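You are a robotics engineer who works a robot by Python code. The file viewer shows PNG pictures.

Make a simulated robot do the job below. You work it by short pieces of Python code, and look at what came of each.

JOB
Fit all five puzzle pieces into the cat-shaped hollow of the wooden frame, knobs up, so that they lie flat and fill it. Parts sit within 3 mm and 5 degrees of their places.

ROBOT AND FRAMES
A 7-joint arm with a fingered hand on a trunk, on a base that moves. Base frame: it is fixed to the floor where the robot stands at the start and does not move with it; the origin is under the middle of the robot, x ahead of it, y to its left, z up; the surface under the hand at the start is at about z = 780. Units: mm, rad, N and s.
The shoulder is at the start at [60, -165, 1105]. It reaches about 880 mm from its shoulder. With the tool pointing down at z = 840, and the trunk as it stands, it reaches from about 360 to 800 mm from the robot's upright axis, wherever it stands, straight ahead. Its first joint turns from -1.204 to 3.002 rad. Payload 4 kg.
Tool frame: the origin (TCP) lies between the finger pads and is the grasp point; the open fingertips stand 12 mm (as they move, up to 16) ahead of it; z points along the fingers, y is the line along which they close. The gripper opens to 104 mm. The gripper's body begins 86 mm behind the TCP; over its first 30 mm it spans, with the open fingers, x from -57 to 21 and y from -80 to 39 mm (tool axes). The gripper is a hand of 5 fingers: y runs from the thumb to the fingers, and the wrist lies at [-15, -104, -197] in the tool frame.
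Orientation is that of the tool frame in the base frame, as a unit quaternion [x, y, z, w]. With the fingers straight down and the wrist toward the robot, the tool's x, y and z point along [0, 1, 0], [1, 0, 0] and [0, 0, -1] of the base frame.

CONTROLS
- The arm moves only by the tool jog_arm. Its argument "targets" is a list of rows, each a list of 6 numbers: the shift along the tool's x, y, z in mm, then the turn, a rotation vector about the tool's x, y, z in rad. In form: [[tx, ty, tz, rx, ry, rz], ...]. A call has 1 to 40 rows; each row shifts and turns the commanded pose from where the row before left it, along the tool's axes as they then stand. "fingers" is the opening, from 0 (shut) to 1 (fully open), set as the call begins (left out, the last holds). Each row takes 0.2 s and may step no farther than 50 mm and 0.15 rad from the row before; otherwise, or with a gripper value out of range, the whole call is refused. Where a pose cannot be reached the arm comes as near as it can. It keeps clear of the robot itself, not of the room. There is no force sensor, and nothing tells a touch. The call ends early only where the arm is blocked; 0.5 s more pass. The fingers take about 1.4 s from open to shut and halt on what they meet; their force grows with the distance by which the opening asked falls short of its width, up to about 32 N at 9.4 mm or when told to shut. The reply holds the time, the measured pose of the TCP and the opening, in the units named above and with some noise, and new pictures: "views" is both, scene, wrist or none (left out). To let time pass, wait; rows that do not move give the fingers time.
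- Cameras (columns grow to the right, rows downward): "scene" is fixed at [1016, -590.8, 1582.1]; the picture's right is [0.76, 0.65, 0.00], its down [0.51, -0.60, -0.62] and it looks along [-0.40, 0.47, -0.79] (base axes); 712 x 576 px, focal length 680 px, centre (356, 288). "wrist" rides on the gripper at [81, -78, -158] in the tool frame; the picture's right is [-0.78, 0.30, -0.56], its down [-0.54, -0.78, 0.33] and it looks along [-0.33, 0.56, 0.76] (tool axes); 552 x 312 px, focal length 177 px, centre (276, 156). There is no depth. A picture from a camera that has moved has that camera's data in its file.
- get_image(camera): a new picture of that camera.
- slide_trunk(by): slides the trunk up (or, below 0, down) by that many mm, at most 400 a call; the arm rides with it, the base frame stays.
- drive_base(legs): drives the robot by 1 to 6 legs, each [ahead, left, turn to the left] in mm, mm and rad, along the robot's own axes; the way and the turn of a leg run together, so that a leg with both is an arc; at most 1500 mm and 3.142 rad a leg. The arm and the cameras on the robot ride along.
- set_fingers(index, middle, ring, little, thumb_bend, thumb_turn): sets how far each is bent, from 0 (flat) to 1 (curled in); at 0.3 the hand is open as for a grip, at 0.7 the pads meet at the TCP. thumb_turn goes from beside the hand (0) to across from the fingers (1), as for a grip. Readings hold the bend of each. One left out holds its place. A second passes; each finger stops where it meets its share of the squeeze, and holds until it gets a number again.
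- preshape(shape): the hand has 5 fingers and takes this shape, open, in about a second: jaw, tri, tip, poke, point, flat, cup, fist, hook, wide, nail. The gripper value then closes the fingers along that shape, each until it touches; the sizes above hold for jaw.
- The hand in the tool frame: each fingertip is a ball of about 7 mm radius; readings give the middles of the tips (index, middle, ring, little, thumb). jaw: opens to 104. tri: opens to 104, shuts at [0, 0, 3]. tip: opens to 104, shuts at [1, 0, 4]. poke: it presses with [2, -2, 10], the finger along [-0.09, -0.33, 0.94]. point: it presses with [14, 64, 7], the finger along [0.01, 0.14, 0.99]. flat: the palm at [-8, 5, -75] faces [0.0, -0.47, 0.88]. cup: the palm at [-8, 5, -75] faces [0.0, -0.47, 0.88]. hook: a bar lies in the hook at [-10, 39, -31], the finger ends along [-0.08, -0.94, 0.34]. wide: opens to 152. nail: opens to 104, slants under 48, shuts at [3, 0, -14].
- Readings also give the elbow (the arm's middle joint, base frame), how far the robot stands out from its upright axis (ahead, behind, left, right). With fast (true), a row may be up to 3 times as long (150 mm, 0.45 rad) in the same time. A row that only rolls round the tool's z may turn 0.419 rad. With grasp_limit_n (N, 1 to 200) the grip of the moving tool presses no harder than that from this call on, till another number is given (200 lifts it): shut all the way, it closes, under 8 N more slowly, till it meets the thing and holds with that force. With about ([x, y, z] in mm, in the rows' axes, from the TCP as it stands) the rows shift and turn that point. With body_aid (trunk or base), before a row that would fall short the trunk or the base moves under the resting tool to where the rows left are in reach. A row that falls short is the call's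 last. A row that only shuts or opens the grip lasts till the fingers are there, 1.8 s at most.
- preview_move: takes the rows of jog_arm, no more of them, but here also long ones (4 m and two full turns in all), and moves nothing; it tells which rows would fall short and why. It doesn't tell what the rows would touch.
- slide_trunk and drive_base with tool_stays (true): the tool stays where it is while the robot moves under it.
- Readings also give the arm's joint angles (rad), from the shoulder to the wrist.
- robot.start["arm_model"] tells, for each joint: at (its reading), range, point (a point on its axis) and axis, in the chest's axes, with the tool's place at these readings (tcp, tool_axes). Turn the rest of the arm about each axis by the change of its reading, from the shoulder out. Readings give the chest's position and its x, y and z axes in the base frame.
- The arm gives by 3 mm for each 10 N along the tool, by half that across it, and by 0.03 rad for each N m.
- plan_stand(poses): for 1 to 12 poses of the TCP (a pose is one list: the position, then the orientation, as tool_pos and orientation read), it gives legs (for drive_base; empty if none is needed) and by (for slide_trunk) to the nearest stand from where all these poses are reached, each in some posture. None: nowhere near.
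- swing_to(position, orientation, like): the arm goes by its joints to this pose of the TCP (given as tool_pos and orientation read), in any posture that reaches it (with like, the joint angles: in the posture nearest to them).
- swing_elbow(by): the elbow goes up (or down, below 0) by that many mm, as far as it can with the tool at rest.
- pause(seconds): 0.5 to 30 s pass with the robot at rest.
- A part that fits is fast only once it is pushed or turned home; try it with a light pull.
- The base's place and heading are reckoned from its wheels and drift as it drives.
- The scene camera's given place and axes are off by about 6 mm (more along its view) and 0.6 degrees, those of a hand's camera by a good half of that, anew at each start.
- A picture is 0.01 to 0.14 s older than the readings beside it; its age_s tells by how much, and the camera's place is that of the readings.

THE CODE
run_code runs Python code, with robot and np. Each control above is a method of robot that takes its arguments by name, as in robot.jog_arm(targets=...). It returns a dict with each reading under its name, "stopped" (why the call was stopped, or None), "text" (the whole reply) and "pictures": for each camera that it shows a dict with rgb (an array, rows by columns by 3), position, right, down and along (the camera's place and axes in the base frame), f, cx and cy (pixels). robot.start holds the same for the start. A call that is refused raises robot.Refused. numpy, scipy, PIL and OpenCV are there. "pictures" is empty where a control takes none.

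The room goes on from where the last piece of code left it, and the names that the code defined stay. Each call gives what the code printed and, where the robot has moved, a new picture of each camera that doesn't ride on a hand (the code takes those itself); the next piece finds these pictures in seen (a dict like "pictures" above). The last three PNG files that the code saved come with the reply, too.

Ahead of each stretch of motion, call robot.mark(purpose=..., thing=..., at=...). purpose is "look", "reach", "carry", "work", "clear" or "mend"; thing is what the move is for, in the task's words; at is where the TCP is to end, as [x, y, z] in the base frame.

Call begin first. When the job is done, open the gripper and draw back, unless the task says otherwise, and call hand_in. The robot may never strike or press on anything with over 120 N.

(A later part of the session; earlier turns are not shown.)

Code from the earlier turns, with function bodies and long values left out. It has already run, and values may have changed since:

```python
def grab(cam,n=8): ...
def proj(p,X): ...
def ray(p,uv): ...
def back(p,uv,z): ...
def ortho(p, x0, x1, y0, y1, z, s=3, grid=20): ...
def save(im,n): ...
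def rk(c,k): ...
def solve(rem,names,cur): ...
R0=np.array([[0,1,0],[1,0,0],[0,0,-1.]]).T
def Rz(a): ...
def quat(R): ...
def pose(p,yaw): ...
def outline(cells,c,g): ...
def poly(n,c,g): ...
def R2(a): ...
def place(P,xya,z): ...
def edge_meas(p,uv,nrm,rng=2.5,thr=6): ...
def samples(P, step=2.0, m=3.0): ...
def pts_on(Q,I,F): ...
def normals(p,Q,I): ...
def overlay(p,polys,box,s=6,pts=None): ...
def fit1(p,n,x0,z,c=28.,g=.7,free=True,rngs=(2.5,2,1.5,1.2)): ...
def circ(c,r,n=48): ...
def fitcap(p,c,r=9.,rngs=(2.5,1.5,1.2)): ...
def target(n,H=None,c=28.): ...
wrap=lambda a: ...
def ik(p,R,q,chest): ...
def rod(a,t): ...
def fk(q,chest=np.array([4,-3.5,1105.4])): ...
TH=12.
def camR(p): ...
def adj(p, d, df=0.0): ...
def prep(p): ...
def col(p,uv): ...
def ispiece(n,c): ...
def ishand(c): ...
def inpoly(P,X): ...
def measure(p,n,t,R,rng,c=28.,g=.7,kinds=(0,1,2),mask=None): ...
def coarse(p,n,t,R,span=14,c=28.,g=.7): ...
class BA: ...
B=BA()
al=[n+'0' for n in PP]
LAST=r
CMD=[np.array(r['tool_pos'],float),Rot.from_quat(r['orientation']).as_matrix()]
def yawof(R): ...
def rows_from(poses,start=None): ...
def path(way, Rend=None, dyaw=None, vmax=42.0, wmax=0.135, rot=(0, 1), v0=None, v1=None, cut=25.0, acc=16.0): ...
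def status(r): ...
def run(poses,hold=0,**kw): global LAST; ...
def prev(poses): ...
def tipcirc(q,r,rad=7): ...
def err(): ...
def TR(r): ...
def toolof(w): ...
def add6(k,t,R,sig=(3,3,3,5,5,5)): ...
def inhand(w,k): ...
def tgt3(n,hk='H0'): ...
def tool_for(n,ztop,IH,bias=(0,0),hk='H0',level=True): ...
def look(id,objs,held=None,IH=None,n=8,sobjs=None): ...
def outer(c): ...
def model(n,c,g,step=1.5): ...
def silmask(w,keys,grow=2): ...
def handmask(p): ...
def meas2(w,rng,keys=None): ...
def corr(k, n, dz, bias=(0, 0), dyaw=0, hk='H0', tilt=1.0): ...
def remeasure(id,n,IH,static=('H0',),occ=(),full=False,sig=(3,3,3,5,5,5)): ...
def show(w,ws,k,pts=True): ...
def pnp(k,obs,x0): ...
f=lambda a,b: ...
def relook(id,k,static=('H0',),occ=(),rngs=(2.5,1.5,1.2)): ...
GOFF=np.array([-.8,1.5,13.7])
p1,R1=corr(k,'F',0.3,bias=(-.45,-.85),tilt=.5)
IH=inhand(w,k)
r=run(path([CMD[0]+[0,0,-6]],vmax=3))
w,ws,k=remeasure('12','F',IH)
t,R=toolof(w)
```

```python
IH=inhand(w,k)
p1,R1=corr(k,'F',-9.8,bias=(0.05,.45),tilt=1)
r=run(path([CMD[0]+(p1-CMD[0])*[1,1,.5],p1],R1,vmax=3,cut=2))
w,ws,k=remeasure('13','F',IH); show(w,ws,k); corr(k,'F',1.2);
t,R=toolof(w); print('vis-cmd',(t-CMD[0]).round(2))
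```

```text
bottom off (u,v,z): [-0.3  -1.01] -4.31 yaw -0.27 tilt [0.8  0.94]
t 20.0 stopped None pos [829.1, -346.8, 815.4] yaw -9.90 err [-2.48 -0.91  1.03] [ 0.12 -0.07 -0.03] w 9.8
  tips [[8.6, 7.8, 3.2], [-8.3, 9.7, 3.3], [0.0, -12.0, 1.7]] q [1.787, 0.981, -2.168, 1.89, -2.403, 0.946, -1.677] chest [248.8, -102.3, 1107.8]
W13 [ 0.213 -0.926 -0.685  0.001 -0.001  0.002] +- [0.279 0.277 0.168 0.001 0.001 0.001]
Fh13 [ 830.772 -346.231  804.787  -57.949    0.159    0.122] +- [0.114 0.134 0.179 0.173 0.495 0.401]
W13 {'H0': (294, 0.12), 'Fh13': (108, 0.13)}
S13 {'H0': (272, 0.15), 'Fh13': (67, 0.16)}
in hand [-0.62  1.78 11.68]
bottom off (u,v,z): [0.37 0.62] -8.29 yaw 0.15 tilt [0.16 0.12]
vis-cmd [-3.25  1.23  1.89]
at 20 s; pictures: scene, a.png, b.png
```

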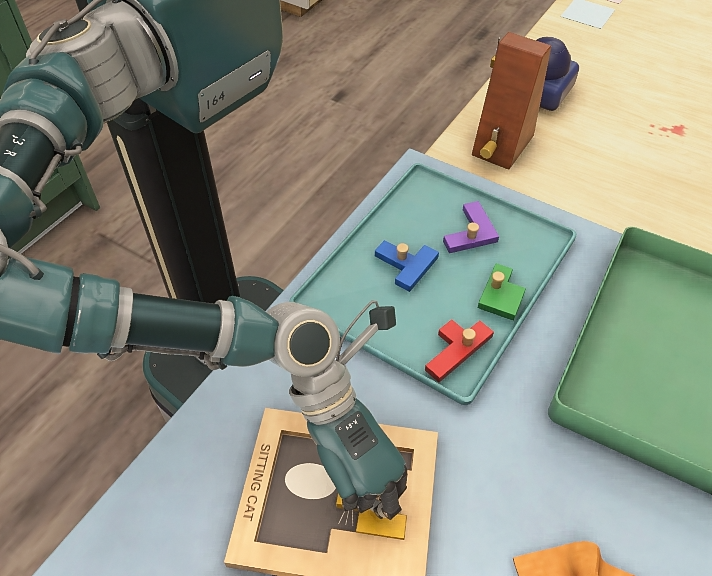

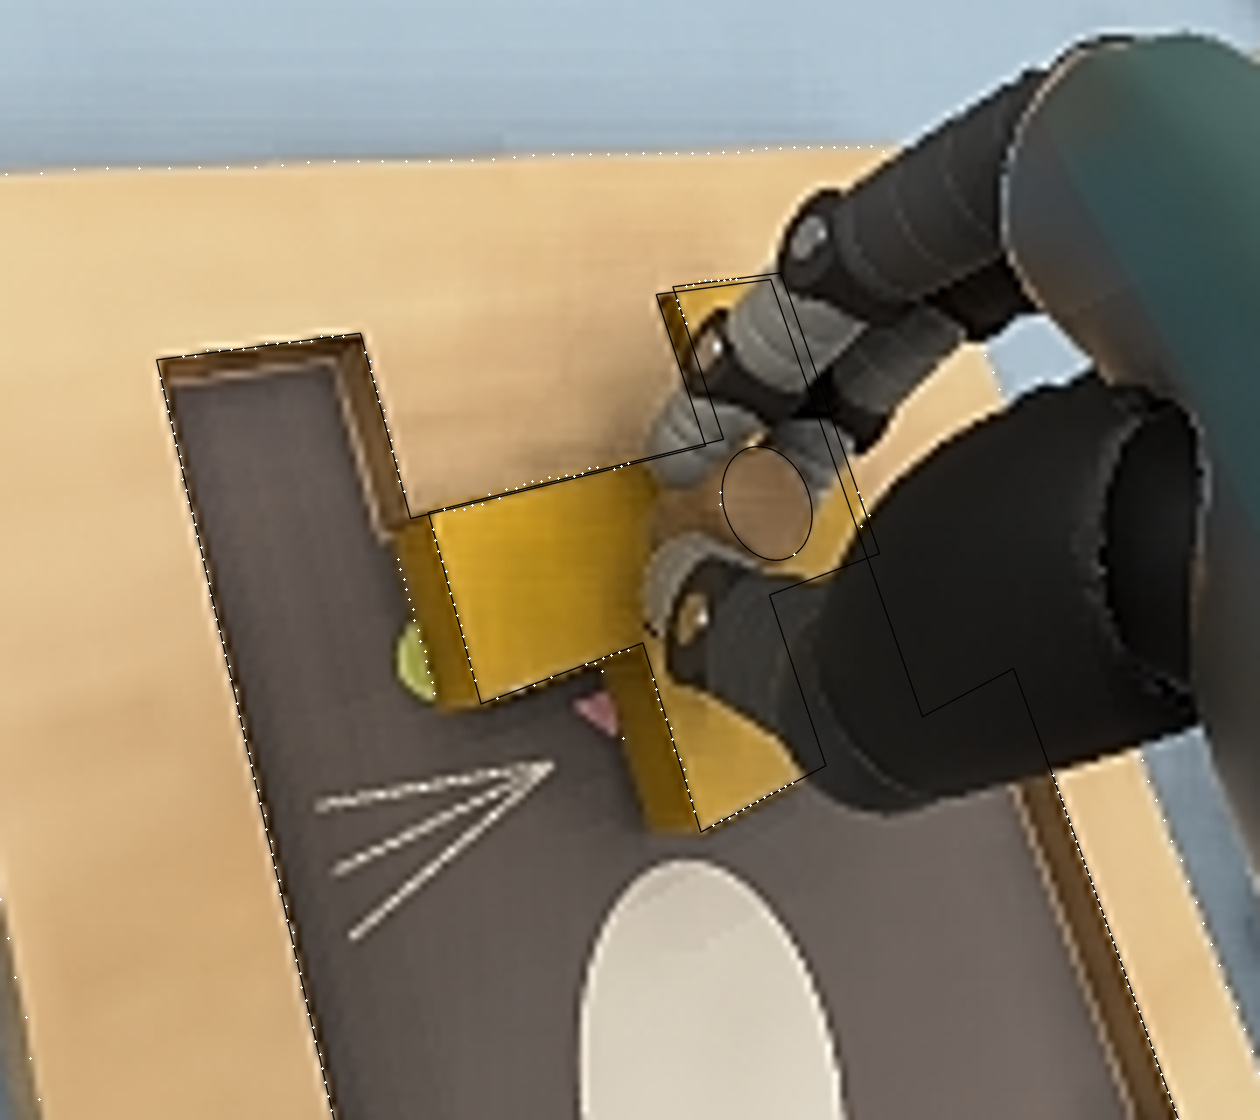

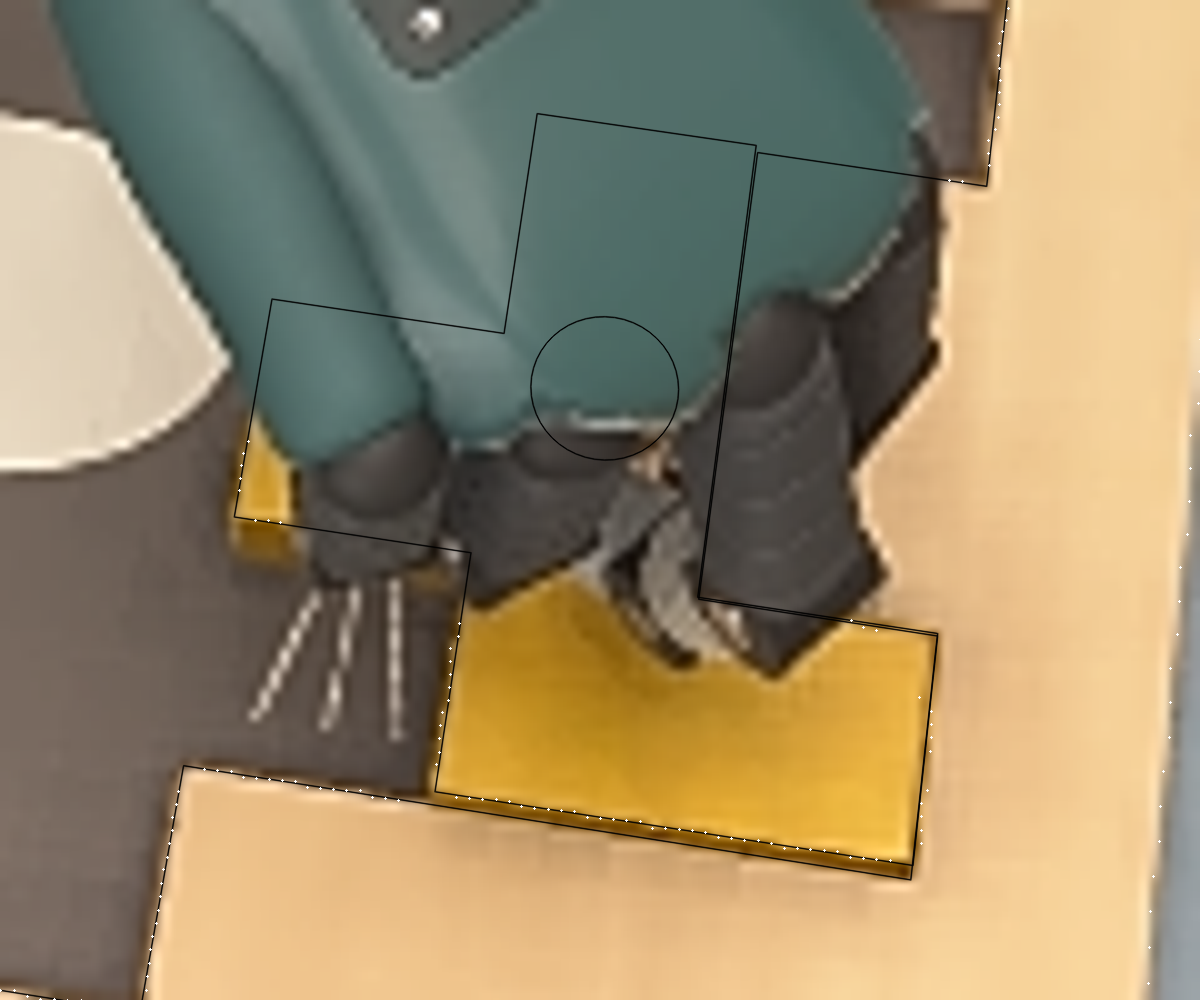

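```python
robot.mark(purpose='clear',thing='yellow puzzle piece',at=[float(v) for v in LAST['tool_pos']])
r=run([],hold=1,fingers=.33)
w,ws,k=relook('14',k); corr(k,'F',0)
OFF=np.array([-1.5,1.,1.2])
def reach_path(n,yaw,hover=14.,top=62.):
    t,R=B.obj(n+'0'); Rg=Rz(yaw)@R0; des=t-Rg@GOFF-OFF+[0,0,hover]
    zt=B.v['zt'][0]+top+13
    return path([np.r_[CMD[0][:2],zt],np.r_[des[:2],zt],des],Rg,dyaw=yaw-yawof(CMD[1]),rot=(.08,.92),cut=35,v0=10,v1=8),des
def chain(ps,n,yaw):
    # preview: reach, then the carry
    sv=[CMD[0].copy(),CMD[1].copy()]; CMD[0],CMD[1]=ps[-1]
    T=tgt3(n); dy=wrap(T[2]-B.v[n+'0'][2])
    p2=path([CMD[0]+[0,0,45],np.r_[T[:2],CMD[0][2]+45],np.r_[T[:2],816]],Rz(yaw+dy)@R0,dyaw=dy,rot=(.1,.9),wmax=.3)
    CMD[0],CMD[1]=sv
    allp=ps[1::2]+[ps[-1]]+p2
    print('place yaw',yaw+dy); prev(allp)
ps,des=reach_path('Y',-108); print(len(ps)); chain(ps,'Y',-108)
```

```text
t 21.7 stopped None pos [829.5, -345.0, 813.8] yaw -9.90 err [-2.08  0.89 -0.57] [ 0.04  0.02 -0.03] w 35.7
  tips [[9.1, 24.0, 4.0], [-8.8, 23.5, 3.7], [0.4, -25.9, 3.1]] q [1.785, 0.981, -2.168, 1.89, -2.405, 0.944, -1.676] chest [250.1, -103.0, 1107.5]
W14 [ 0.763  0.488 -0.722 -0.002  0.     0.001] +- [0.279 0.279 0.173 0.001 0.001 0.001]
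Fh14 [ 830.789 -346.131  804.716  -58.507    0.31    -0.125] +- [0.133 0.132 0.223 0.217 0.651 0.896]
W14 {'H0': (286, 0.11), 'Fh14': (85, 0.16)}
S14 {'H0': (273, 0.15), 'Fh14': (35, 0.11)}
in hand [-0.91  1.93  9.92] vis-cmd [-3.19  1.54  0.04]
bottom off (u,v,z): [0.3  0.74] -8.36 yaw -0.41 tilt [ 0.31 -0.13]
16
place yaw 20.602122618417752
20 every row is in reach
fingertips at the last pose, as now bent (base frame): [[794.0, -296.0, 812.0], [801.0, -313.0, 812.0], [777.0, -339.0, 873.0], [781.0, -350.0, 878.0], [751.0, -322.0, 813.0]]
at 22 s; pictures: scene
```

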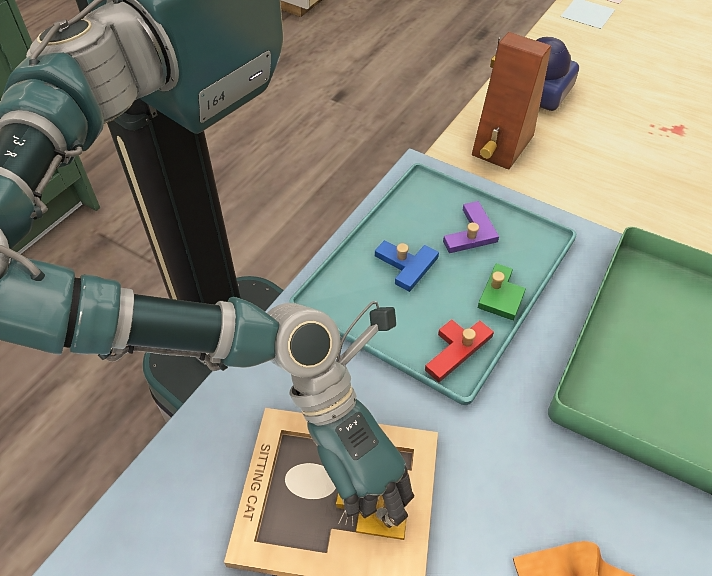

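```python
robot.mark(purpose='reach',thing='red puzzle piece',at=[float(v) for v in des+OFF-[0,0,14]])
r=run(ps)
def traylook(id,objs,sobjs,n):
    w,ws=look(id,objs,sobjs=sobjs)
    w['hm']=np.zeros(w['p']['rgb'].shape[:2],bool); w['hm'][:,300:]=handmask(w['p'])[:,300:]
    B.meas(w,1.5,span=4); B.solve([w['id']],[w],fs=1.5)
    for rng in (1.5,1.2): meas2(w,rng); B.solve([w['id']],[w])
    B.report([w['id']],[w]); print('knob in tool',inhand(w,n+'0')[0].round(2),'vis-cmd',(toolof(w)[0]-CMD[0]).round(2))
    return w,ws
w,ws=traylook('15',['Y0'],['H0'],'Y')
B.add('zin',[804.7],3); B.add('Fin',B.v[k][[0,1,3]],[3,3,5]); ws['objs'].append('Fin'); ws['occ']=['Fin']
for rng in (1.5,1.2): meas2(ws,rng); B.solve(['Fin'],[ws])
B.report(['Fin'],[ws])
def inrep(n,hk='H0'):
    T=tgt3(n,hk); x=B.v[n+'in']; print(n,'off (u,v)',(R2(-B.v[hk][2])@(x[:2]-T[:2])).round(2),'yaw',wrap(x[2]-T[2]).round(2))
inrep('F')
save(B.draw(w,None,2),'a.png'); save(B.draw(ws,(240,415,440,565),6),'b.png')
```

```text
t 25.4 stopped None pos [789.9, -91.8, 826.9] yaw -107.95 err [-0.76  1.14 -1.77] [ 0.11 -0.02  0.05] w 35.7
  tips [[9.1, 24.0, 4.0], [-8.8, 23.5, 3.7], [0.4, -25.9, 3.1]] q [1.681, -0.009, -2.018, 1.152, -1.384, 1.85, -0.173] chest [251.5, -99.1, 1104.3]
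W15 [-0.988  0.558 -0.165 -0.001 -0.002 -0.001] +- [0.342 0.366 0.52  0.002 0.002 0.002]
W15 {'Y0': (189, 0.16)}
knob in tool [-1.27  3.8  25.69] vis-cmd [-0.33  2.94 -0.8 ]
Fin [ 830.751 -346.307  -58.114] +- [0.092 0.086 0.163]
S15 {'H0': (382, 0.15), 'Fin': (203, 0.24)}
F off (u,v) [0.47 0.56] yaw -0.02
at 25 s; pictures: scene, a.png, b.png
```

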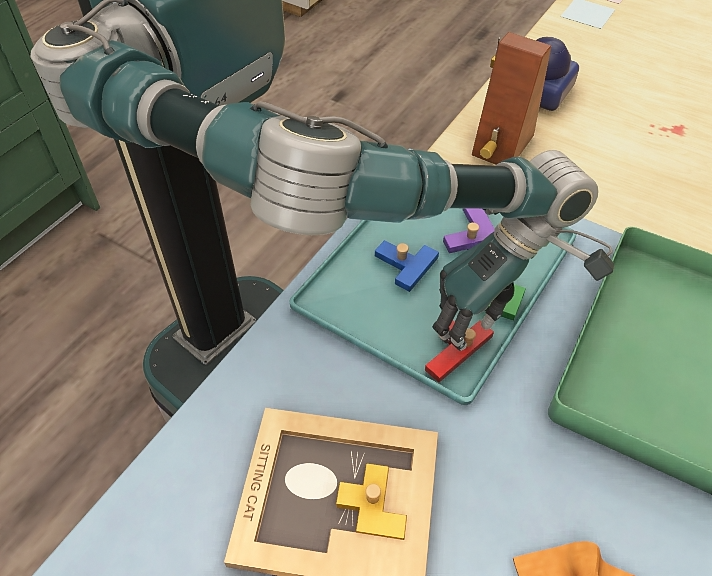

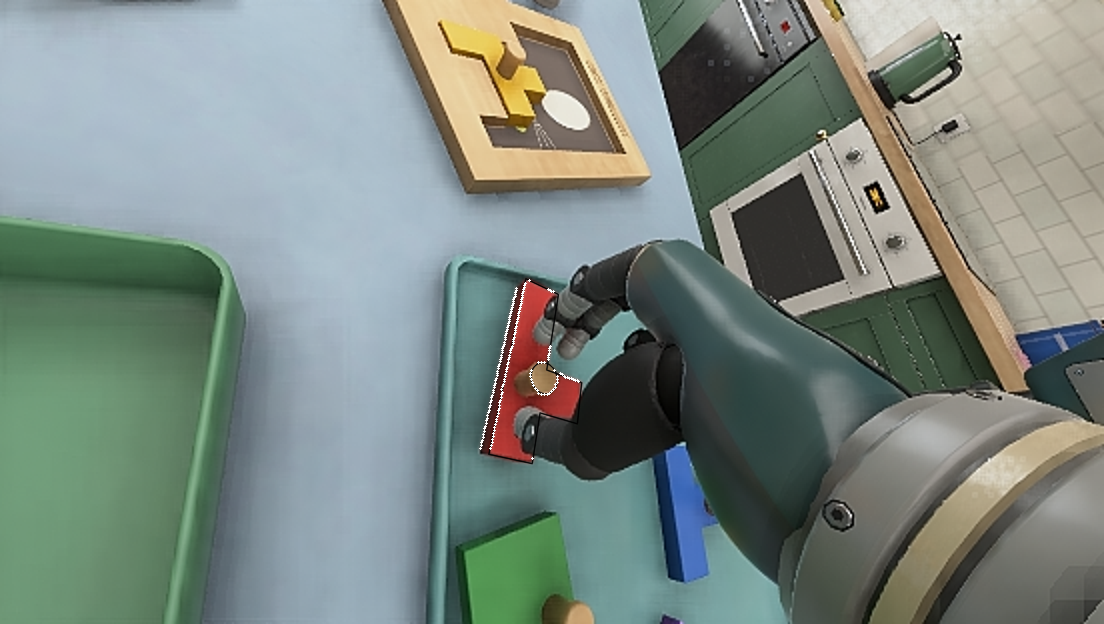

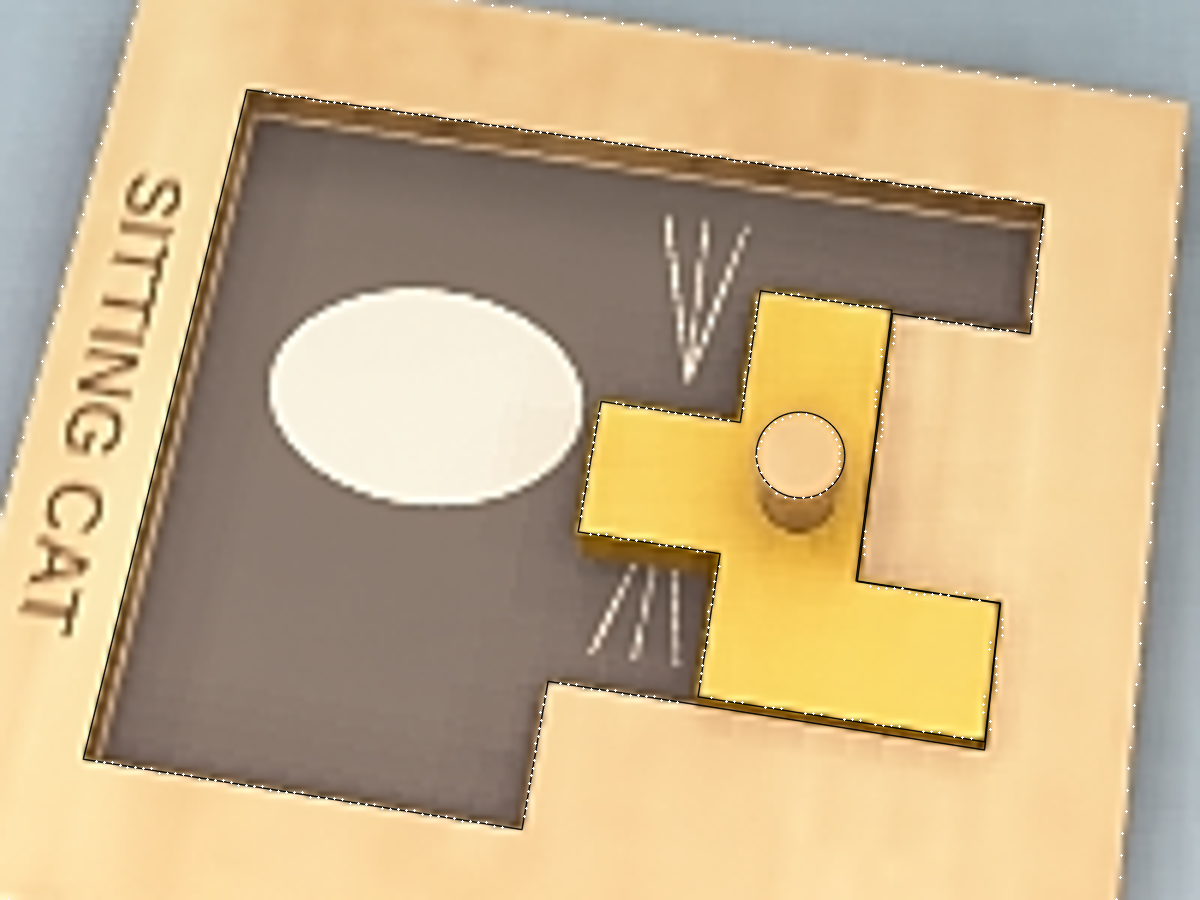

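```python
w['objs']=['Y0','P0','H0','T0']; w['occ']=['Fin']; w['hm'][:,322:]|=handmask(w['p'])[:,322:]
meas2(w,1.5)
VW={w_['id']:w_ for w_ in B.views}
use=[VW[i] for i in ('S0','W0','W1','W2','W3','W5','S5','W8','S8','W13','S13','W15','S15')]
free=['sc','wc','df','odo','c','g','zt','zH','zin','Fin']+al+[v['id'] for v in use if v['kind']=='wrist']+['Fh','Fh8','Fh13']
B.solve(free,use); meas2(w,1.2); B.solve(free,use); B.report(free[:16]+['W15'],[w])
print('knob in tool',inhand(w,'Y0')[0].round(2),'vis-cmd',(toolof(w)[0]-CMD[0]).round(2))
for id,kk in (('W9','Fh9'),('W4','Fg')):
    B.solve([id,kk],[VW[id],VW['S'+id[1:]]]); print(id,inhand(VW[id],kk)[0].round(2))
inrep('F')
```

```text
sc [-5.213 -3.845  5.552  0.004  0.002 -0.002] +- [1.147 1.103 1.672 0.001 0.001 0.002]
wc [ 2.166 -1.668  4.029 -0.007 -0.002  0.004] +- [0.889 0.587 1.032 0.001 0.001 0.002]
df [-0.0026  0.0022] +- [0.001 0.001]
odo [ 0.911  0.33  -0.153] +- [0.973 1.621 0.126]
c [27.876] +- [0.036]
g [ 0.592 -0.105] +- [0.021 0.03 ]
zt [803.021] +- [1.279]
zH [801.337] +- [1.265]
zin [804.256] +- [1.875]
Fin [ 828.924 -346.429  -58.237] +- [0.694 0.689 0.201]
T0 [622.867 -29.46  -84.651] +- [0.551 0.654 0.135]
V0 [ 678.328   75.091 -122.601] +- [0.662 0.624 0.161]
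P0 [761.396  17.396 -74.051] +- [0.569 0.525 0.142]
Y0 [786.992 -93.258 -96.905] +- [0.451 0.473 0.134]
F0 [ 644.02  -130.888  -82.148] +- [0.474 0.617 0.146]
H0 [ 704.258 -357.845  -58.225] +- [0.596 0.567 0.117]
W15 [-0.124 -0.076 -0.677  0.001 -0.001  0.001] +- [0.47  0.51  0.413 0.001 0.001 0.001]
W15 {'Y0': (192, 0.18), 'P0': (115, 0.18), 'H0': (427, 0.11), 'T0': (96, 0.15)}
knob in tool [-2.08  3.17 26.13] vis-cmd [-0.69  2.04  0.48]
W9 [-0.99  0.86 11.52]
W4 [ 1.04 -0.52 12.64]
F off (u,v) [0.19 0.49] yaw -0.01
at 25 s; pictures: none, as the robot has not moved
```

```python
GOFF=np.array([-.7,.6,13.3])
def down_to(w,n):
    ih=inhand(w,n+'0')[0]; d=ih-GOFF; p1=CMD[0]+CMD[1]@d
    return run(path([CMD[0]+CMD[1]@(d*[1,1,.45]),p1],vmax=6,v1=4,cut=4))
r=down_to(w,'Y')
w,ws=traylook('16',['Y0','P0','H0'],['H0'],'Y')
save(B.draw(w,(200,130,340,250),8,extra=tipcirc(B.cam(w),r)),'a.png')
```

```text
t 26.4 stopped None pos [788.1, -94.5, 815.6] yaw -107.95 err [-0.45  0.45 -0.24] [ 0.11 -0.02  0.05] w 35.7
  tips [[9.1, 24.0, 4.0], [-8.8, 23.5, 3.7], [0.4, -25.9, 3.1]] q [1.663, -0.002, -2.028, 1.161, -1.396, 1.831, -0.166] chest [251.5, -99.2, 1104.3]
W16 [ 0.133 -1.398 -0.32   0.002 -0.    -0.   ] +- [0.186 0.208 0.14  0.001 0.001 0.   ]
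W16 {'Y0': (190, 0.14), 'P0': (89, 0.17), 'H0': (504, 0.13)}
knob in tool [-1.39 -1.63 13.39] vis-cmd [-0.7  -0.29  0.57]
at 26 s; pictures: scene, a.png
```

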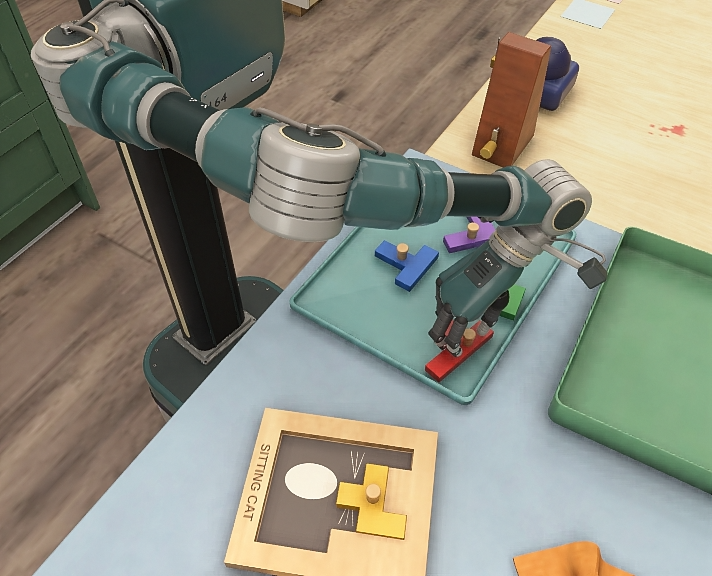

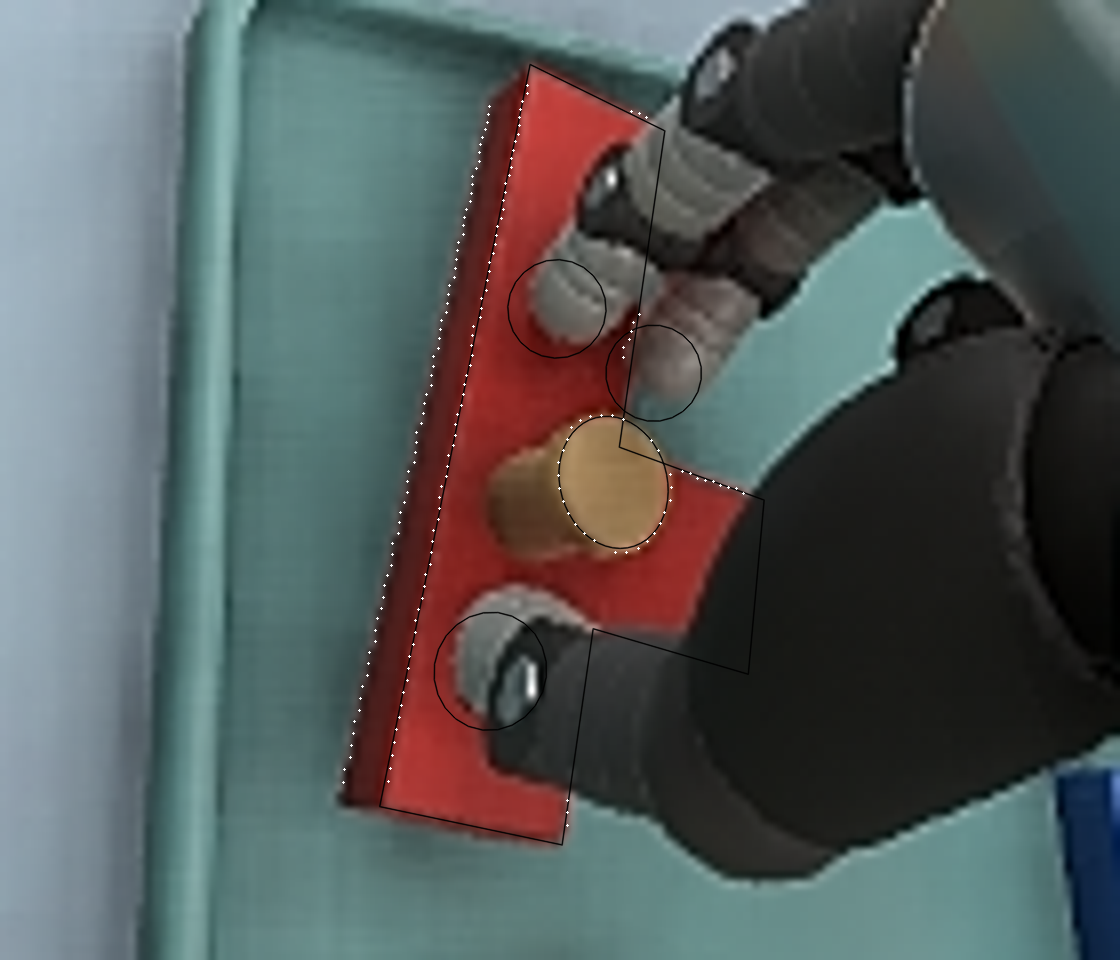

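```python
def close(w,n,gain=.7):
    d=(inhand(w,n+'0')[0]-GOFF)*[gain,gain,0]
    if np.linalg.norm(d)>.8: r=run([(CMD[0]+CMD[1]@d,CMD[1])],hold=4,fingers=.05)
    else: r=run([],hold=1,fingers=.05)
    print(r['bend']); return r
r=close(w,'Y')
w,ws,k=relook('17','Y0',static=('H0','P0'),occ=('Fin',)); show(w,ws,k)
```

```text
t 27.8 stopped None pos [786.4, -92.0, 815.7] yaw -107.83 err [-2.18  1.32 -0.14] [ 0.   -0.    0.17] w 10.0
  tips [[7.7, 10.2, 4.1], [-10.7, 9.0, 2.8], [0.5, -11.2, 2.5]] q [1.662, -0.007, -2.026, 1.159, -1.396, 1.833, -0.162] chest [251.4, -99.1, 1104.3]
[0.68, 0.7, 0.99, 0.99, 0.65, 1.0]
W17 [ 0.194 -0.625 -0.453  0.003 -0.    -0.001] +- [0.211 0.242 0.156 0.001 0.001 0.001]
Yh17 [786.203 -94.258 804.326 -96.828   0.655  -1.352] +- [0.236 0.216 0.524 0.252 0.492 0.725]
W17 {'H0': (406, 0.1), 'P0': (44, 0.09), 'Yh17': (76, 0.11)}
S17 {'H0': (382, 0.15), 'P0': (32, 0.22), 'Yh17': (125, 0.15)}
in hand [-0.53  1.91 11.83] vis-cmd [-1.27  0.72  0.32]
at 28 s; pictures: scene, a.png, b.png
```

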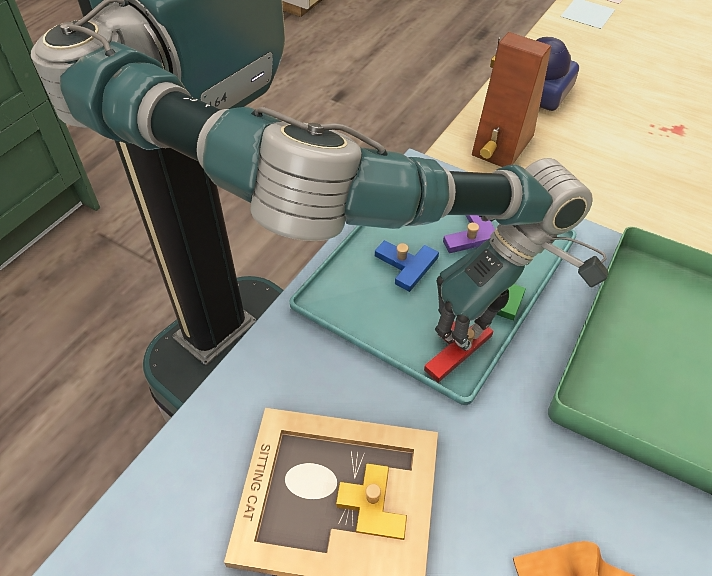

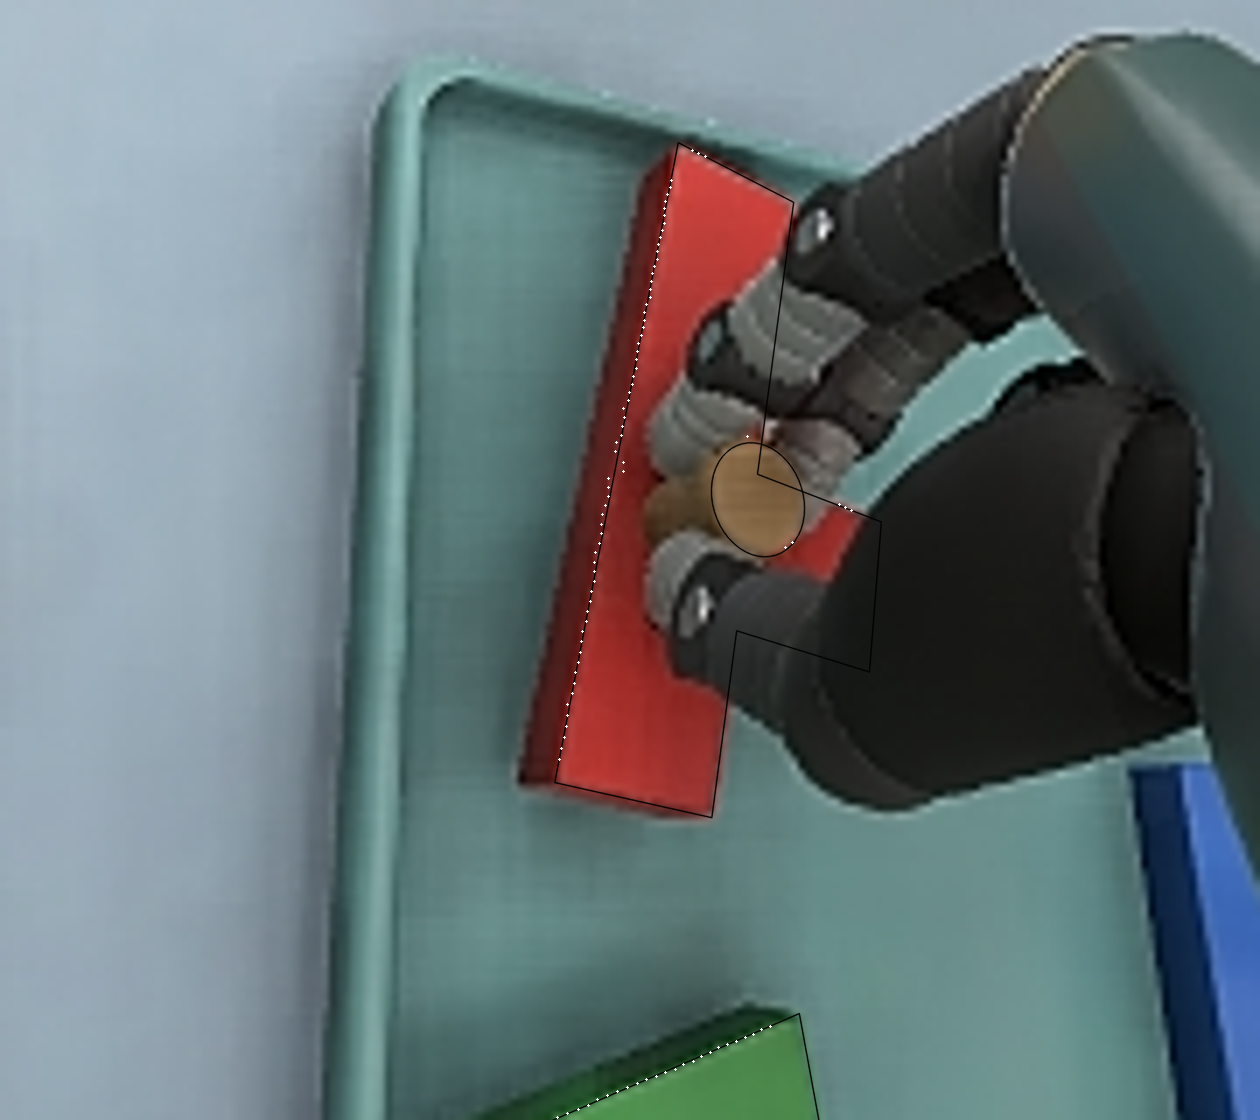

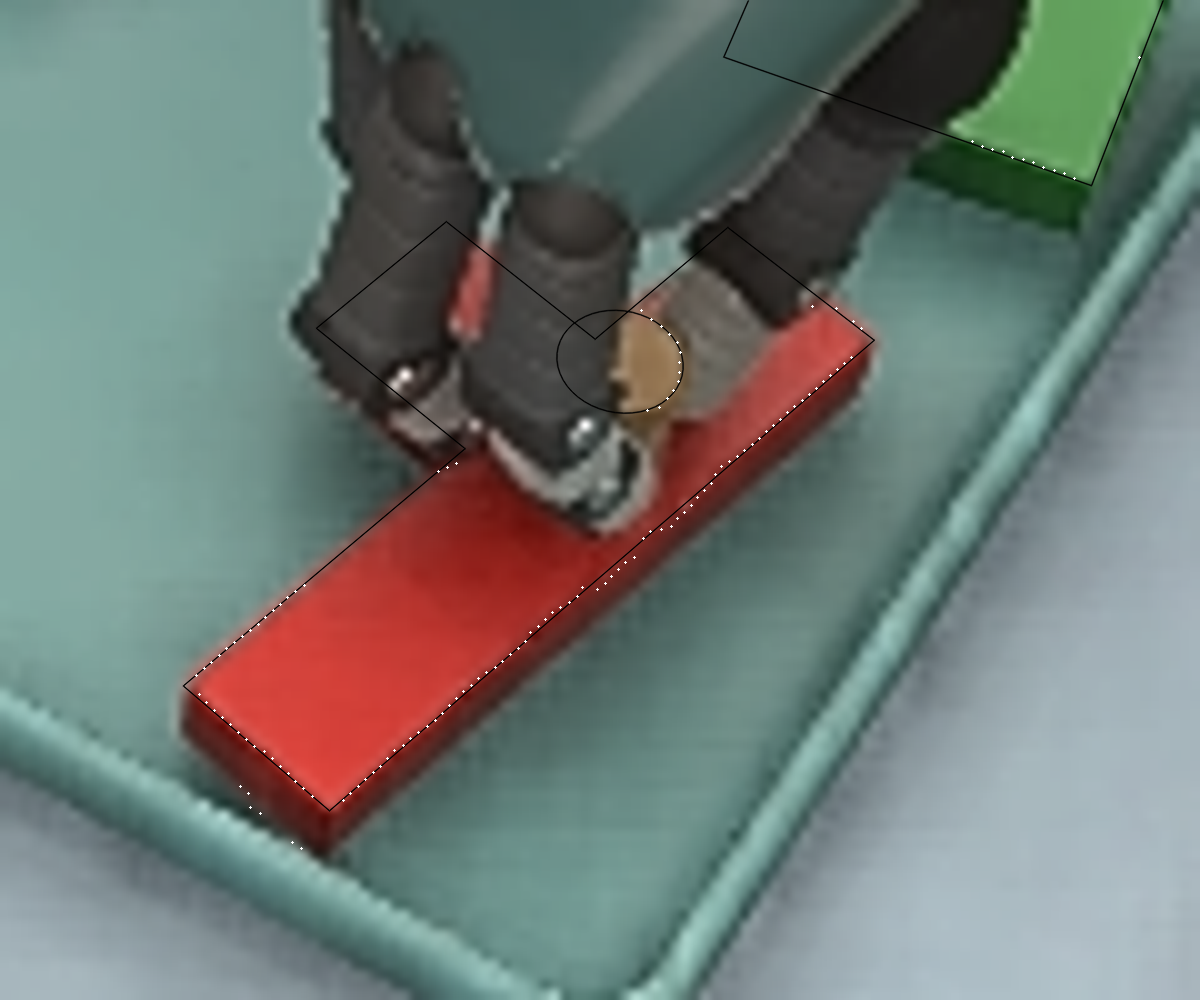

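```python
def carry_path(n,w,k,dz=9.,bias=(0,0),off=(-3,1.3,.5),lift=52.):
    IH=inhand(w,k); tp,Rp=tool_for(n,B.v['zH'][0]+TH+dz,IH,bias,level=False)
    dy=wrap(tgt3(n)[2]-B.v[k][3]); Rend=Rz(dy)@CMD[1]; tp=tp-np.array(off); zt=CMD[0][2]+lift
    return path([np.r_[CMD[0][:2],zt],np.r_[tp[:2],zt],tp],Rend,dyaw=dy,rot=(.1,.9),v0=8,v1=7,cut=30),tp,IH
ps,tp,IH=carry_path('Y',w,k,bias=(0,-1))
prev(ps)
print([ (round(p[2]),round(yawof(R))) for p,R in ps])
```

```text
20 every row is in reach
fingertips at the last pose, as now bent (base frame): [[780.0, -304.0, 830.0], [786.0, -321.0, 831.0], [776.0, -341.0, 895.0], [779.0, -351.0, 900.0], [763.0, -319.0, 832.0]]
[(832, -108), (855, -104), (866, -96), (868, -89), (868, -81), (868, -74), (868, -66), (868, -58), (868, -51), (868, -43), (868, -36), (868, -28), (868, -21), (868, -13), (868, -5), (868, 2), (868, 10), (865, 17), (848, 21), (834, 21)]
at 28 s; pictures: scene
```

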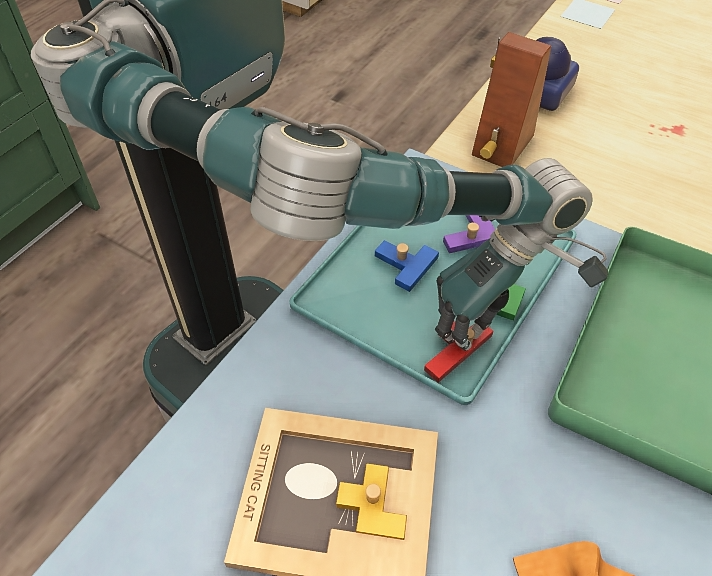

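```python
robot.mark(purpose='carry',thing='red puzzle piece',at=[float(tp[0]-3),float(tp[1]+1),816.])
r=run(ps); print(r['bend'])
w,ws,k=remeasure('18','Y',IH,occ=('Fin',)); show(w,ws,k); corr(k,'Y',1.2);
t,R=toolof(w); print('vis-cmd',(t-CMD[0]).round(2))
```

```text
t 32.3 stopped None pos [775.6, -314.6, 832.7] yaw 20.52 err [ 0.07  1.22 -0.97] [ 0.36  0.31 -0.08] w 9.9
  tips [[8.4, 9.4, 3.5], [-10.7, 9.0, 2.8], [-0.6, -10.9, 1.4]] q [1.902, 1.138, -2.199, 1.988, -2.005, 0.667, -2.429] chest [250.4, -102.4, 1103.2]
[0.69, 0.69, 1.0, 1.0, 0.65, 1.0]
W18 [ 0.208 -0.086  0.386  0.001 -0.001 -0.   ] +- [0.294 0.315 0.185 0.001 0.001 0.001]
Yh18 [ 776.301 -315.066  821.781   32.858   -0.751    4.525] +- [0.117 0.101 0.177 0.11  0.404 0.335]
W18 {'H0': (304, 0.12), 'Yh18': (155, 0.25)}
S18 {'H0': (238, 0.13), 'Yh18': (129, 0.27)}
in hand [-0.41  1.61 11.57]
bottom off (u,v,z): [ 1.2  -0.74] 8.48 yaw 1.08 tilt [-0.75  4.52]
vis-cmd [-0.83  0.52 -0.31]
at 32 s; pictures: scene, a.png, b.png
```

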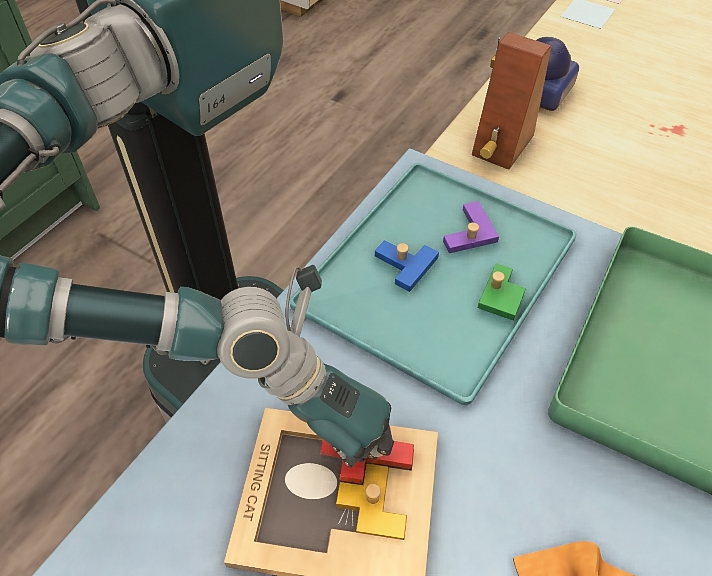

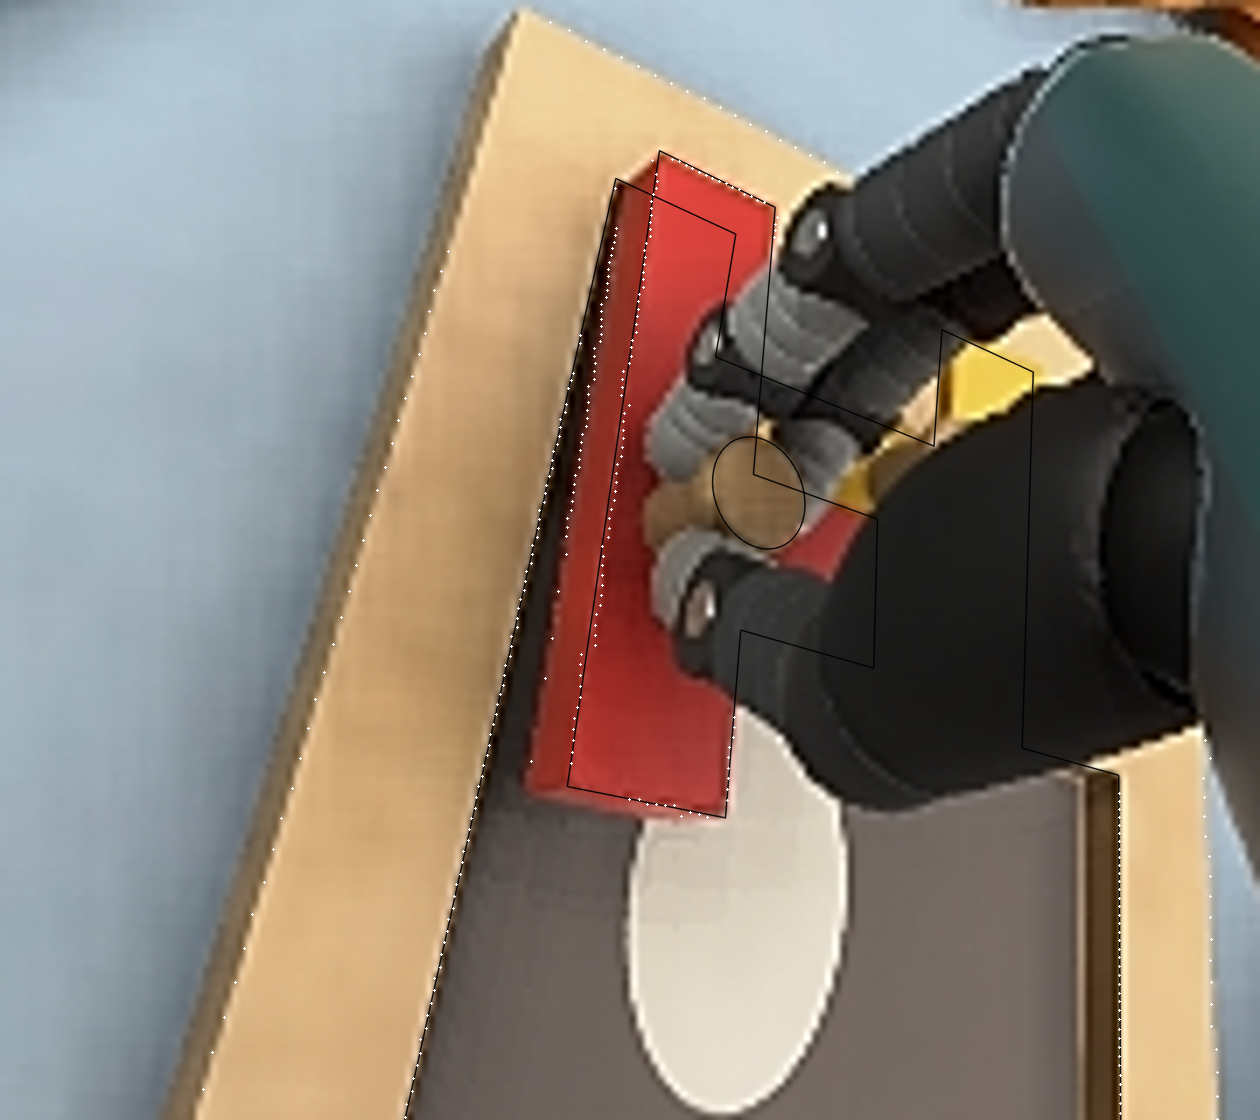

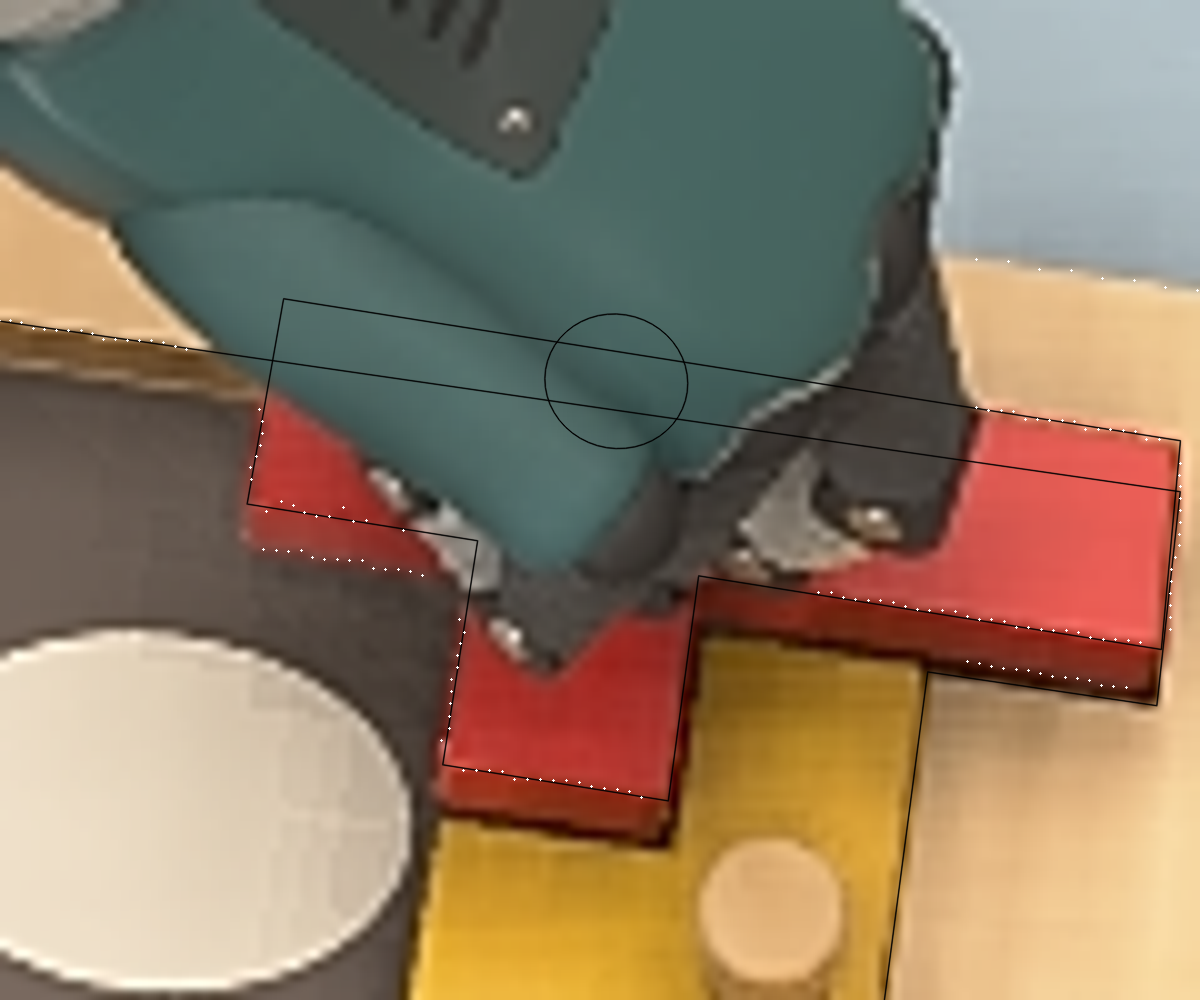

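```python
def step(id,n,dz,bias=(0,0),tilt=1.,occ=(),dyaw=0,vmax=4,gain=1.):
    global w,ws,k,IH,r
    IH=inhand(w,k); p1,R1=corr(k,n,dz,bias=bias,tilt=tilt,dyaw=dyaw)
    r=run(path([p1],R1,vmax=vmax)); print(r['bend'])
    w,ws,k=remeasure(id,n,IH,occ=occ); show(w,ws,k); corr(k,n,dz)
    print('vis-cmd',(toolof(w)[0]-CMD[0]).round(2))
step('19','Y',4.2,bias=(0,-1),occ=('Fin',))
```

```text
bottom off (u,v,z): [ 1.2  -0.74] 8.48 yaw 1.08 tilt [-0.75  4.52]
t 33.2 stopped None pos [772.3, -315.2, 829.6] yaw 19.50 err [-0.48  0.01  0.28] [ 0.27  0.09 -0.04] w 9.9
  tips [[8.4, 9.4, 3.5], [-10.7, 9.0, 2.8], [-0.6, -10.9, 1.4]] q [1.84, 1.192, -2.157, 2.053, -2.213, 0.653, -2.285] chest [249.1, -102.7, 1100.6]
[0.69, 0.69, 1.0, 1.0, 0.65, 1.0]
W19 [ 0.225  1.358  0.207 -0.002 -0.    -0.002] +- [0.313 0.339 0.305 0.001 0.001 0.001]
Yh19 [ 773.307 -315.214  818.25    31.449    0.473    0.325] +- [0.119 0.11  0.181 0.111 0.397 0.34 ]
W19 {'H0': (179, 0.14), 'Yh19': (182, 0.27)}
S19 {'H0': (234, 0.13), 'Yh19': (124, 0.23)}
in hand [-0.17  1.26 11.17]
bottom off (u,v,z): [-0.   -2.49] 4.91 yaw -0.33 tilt [0.47 0.32]
vis-cmd [-1.61 -0.43 -0.03]
at 33 s; pictures: scene, a.png, b.png
```

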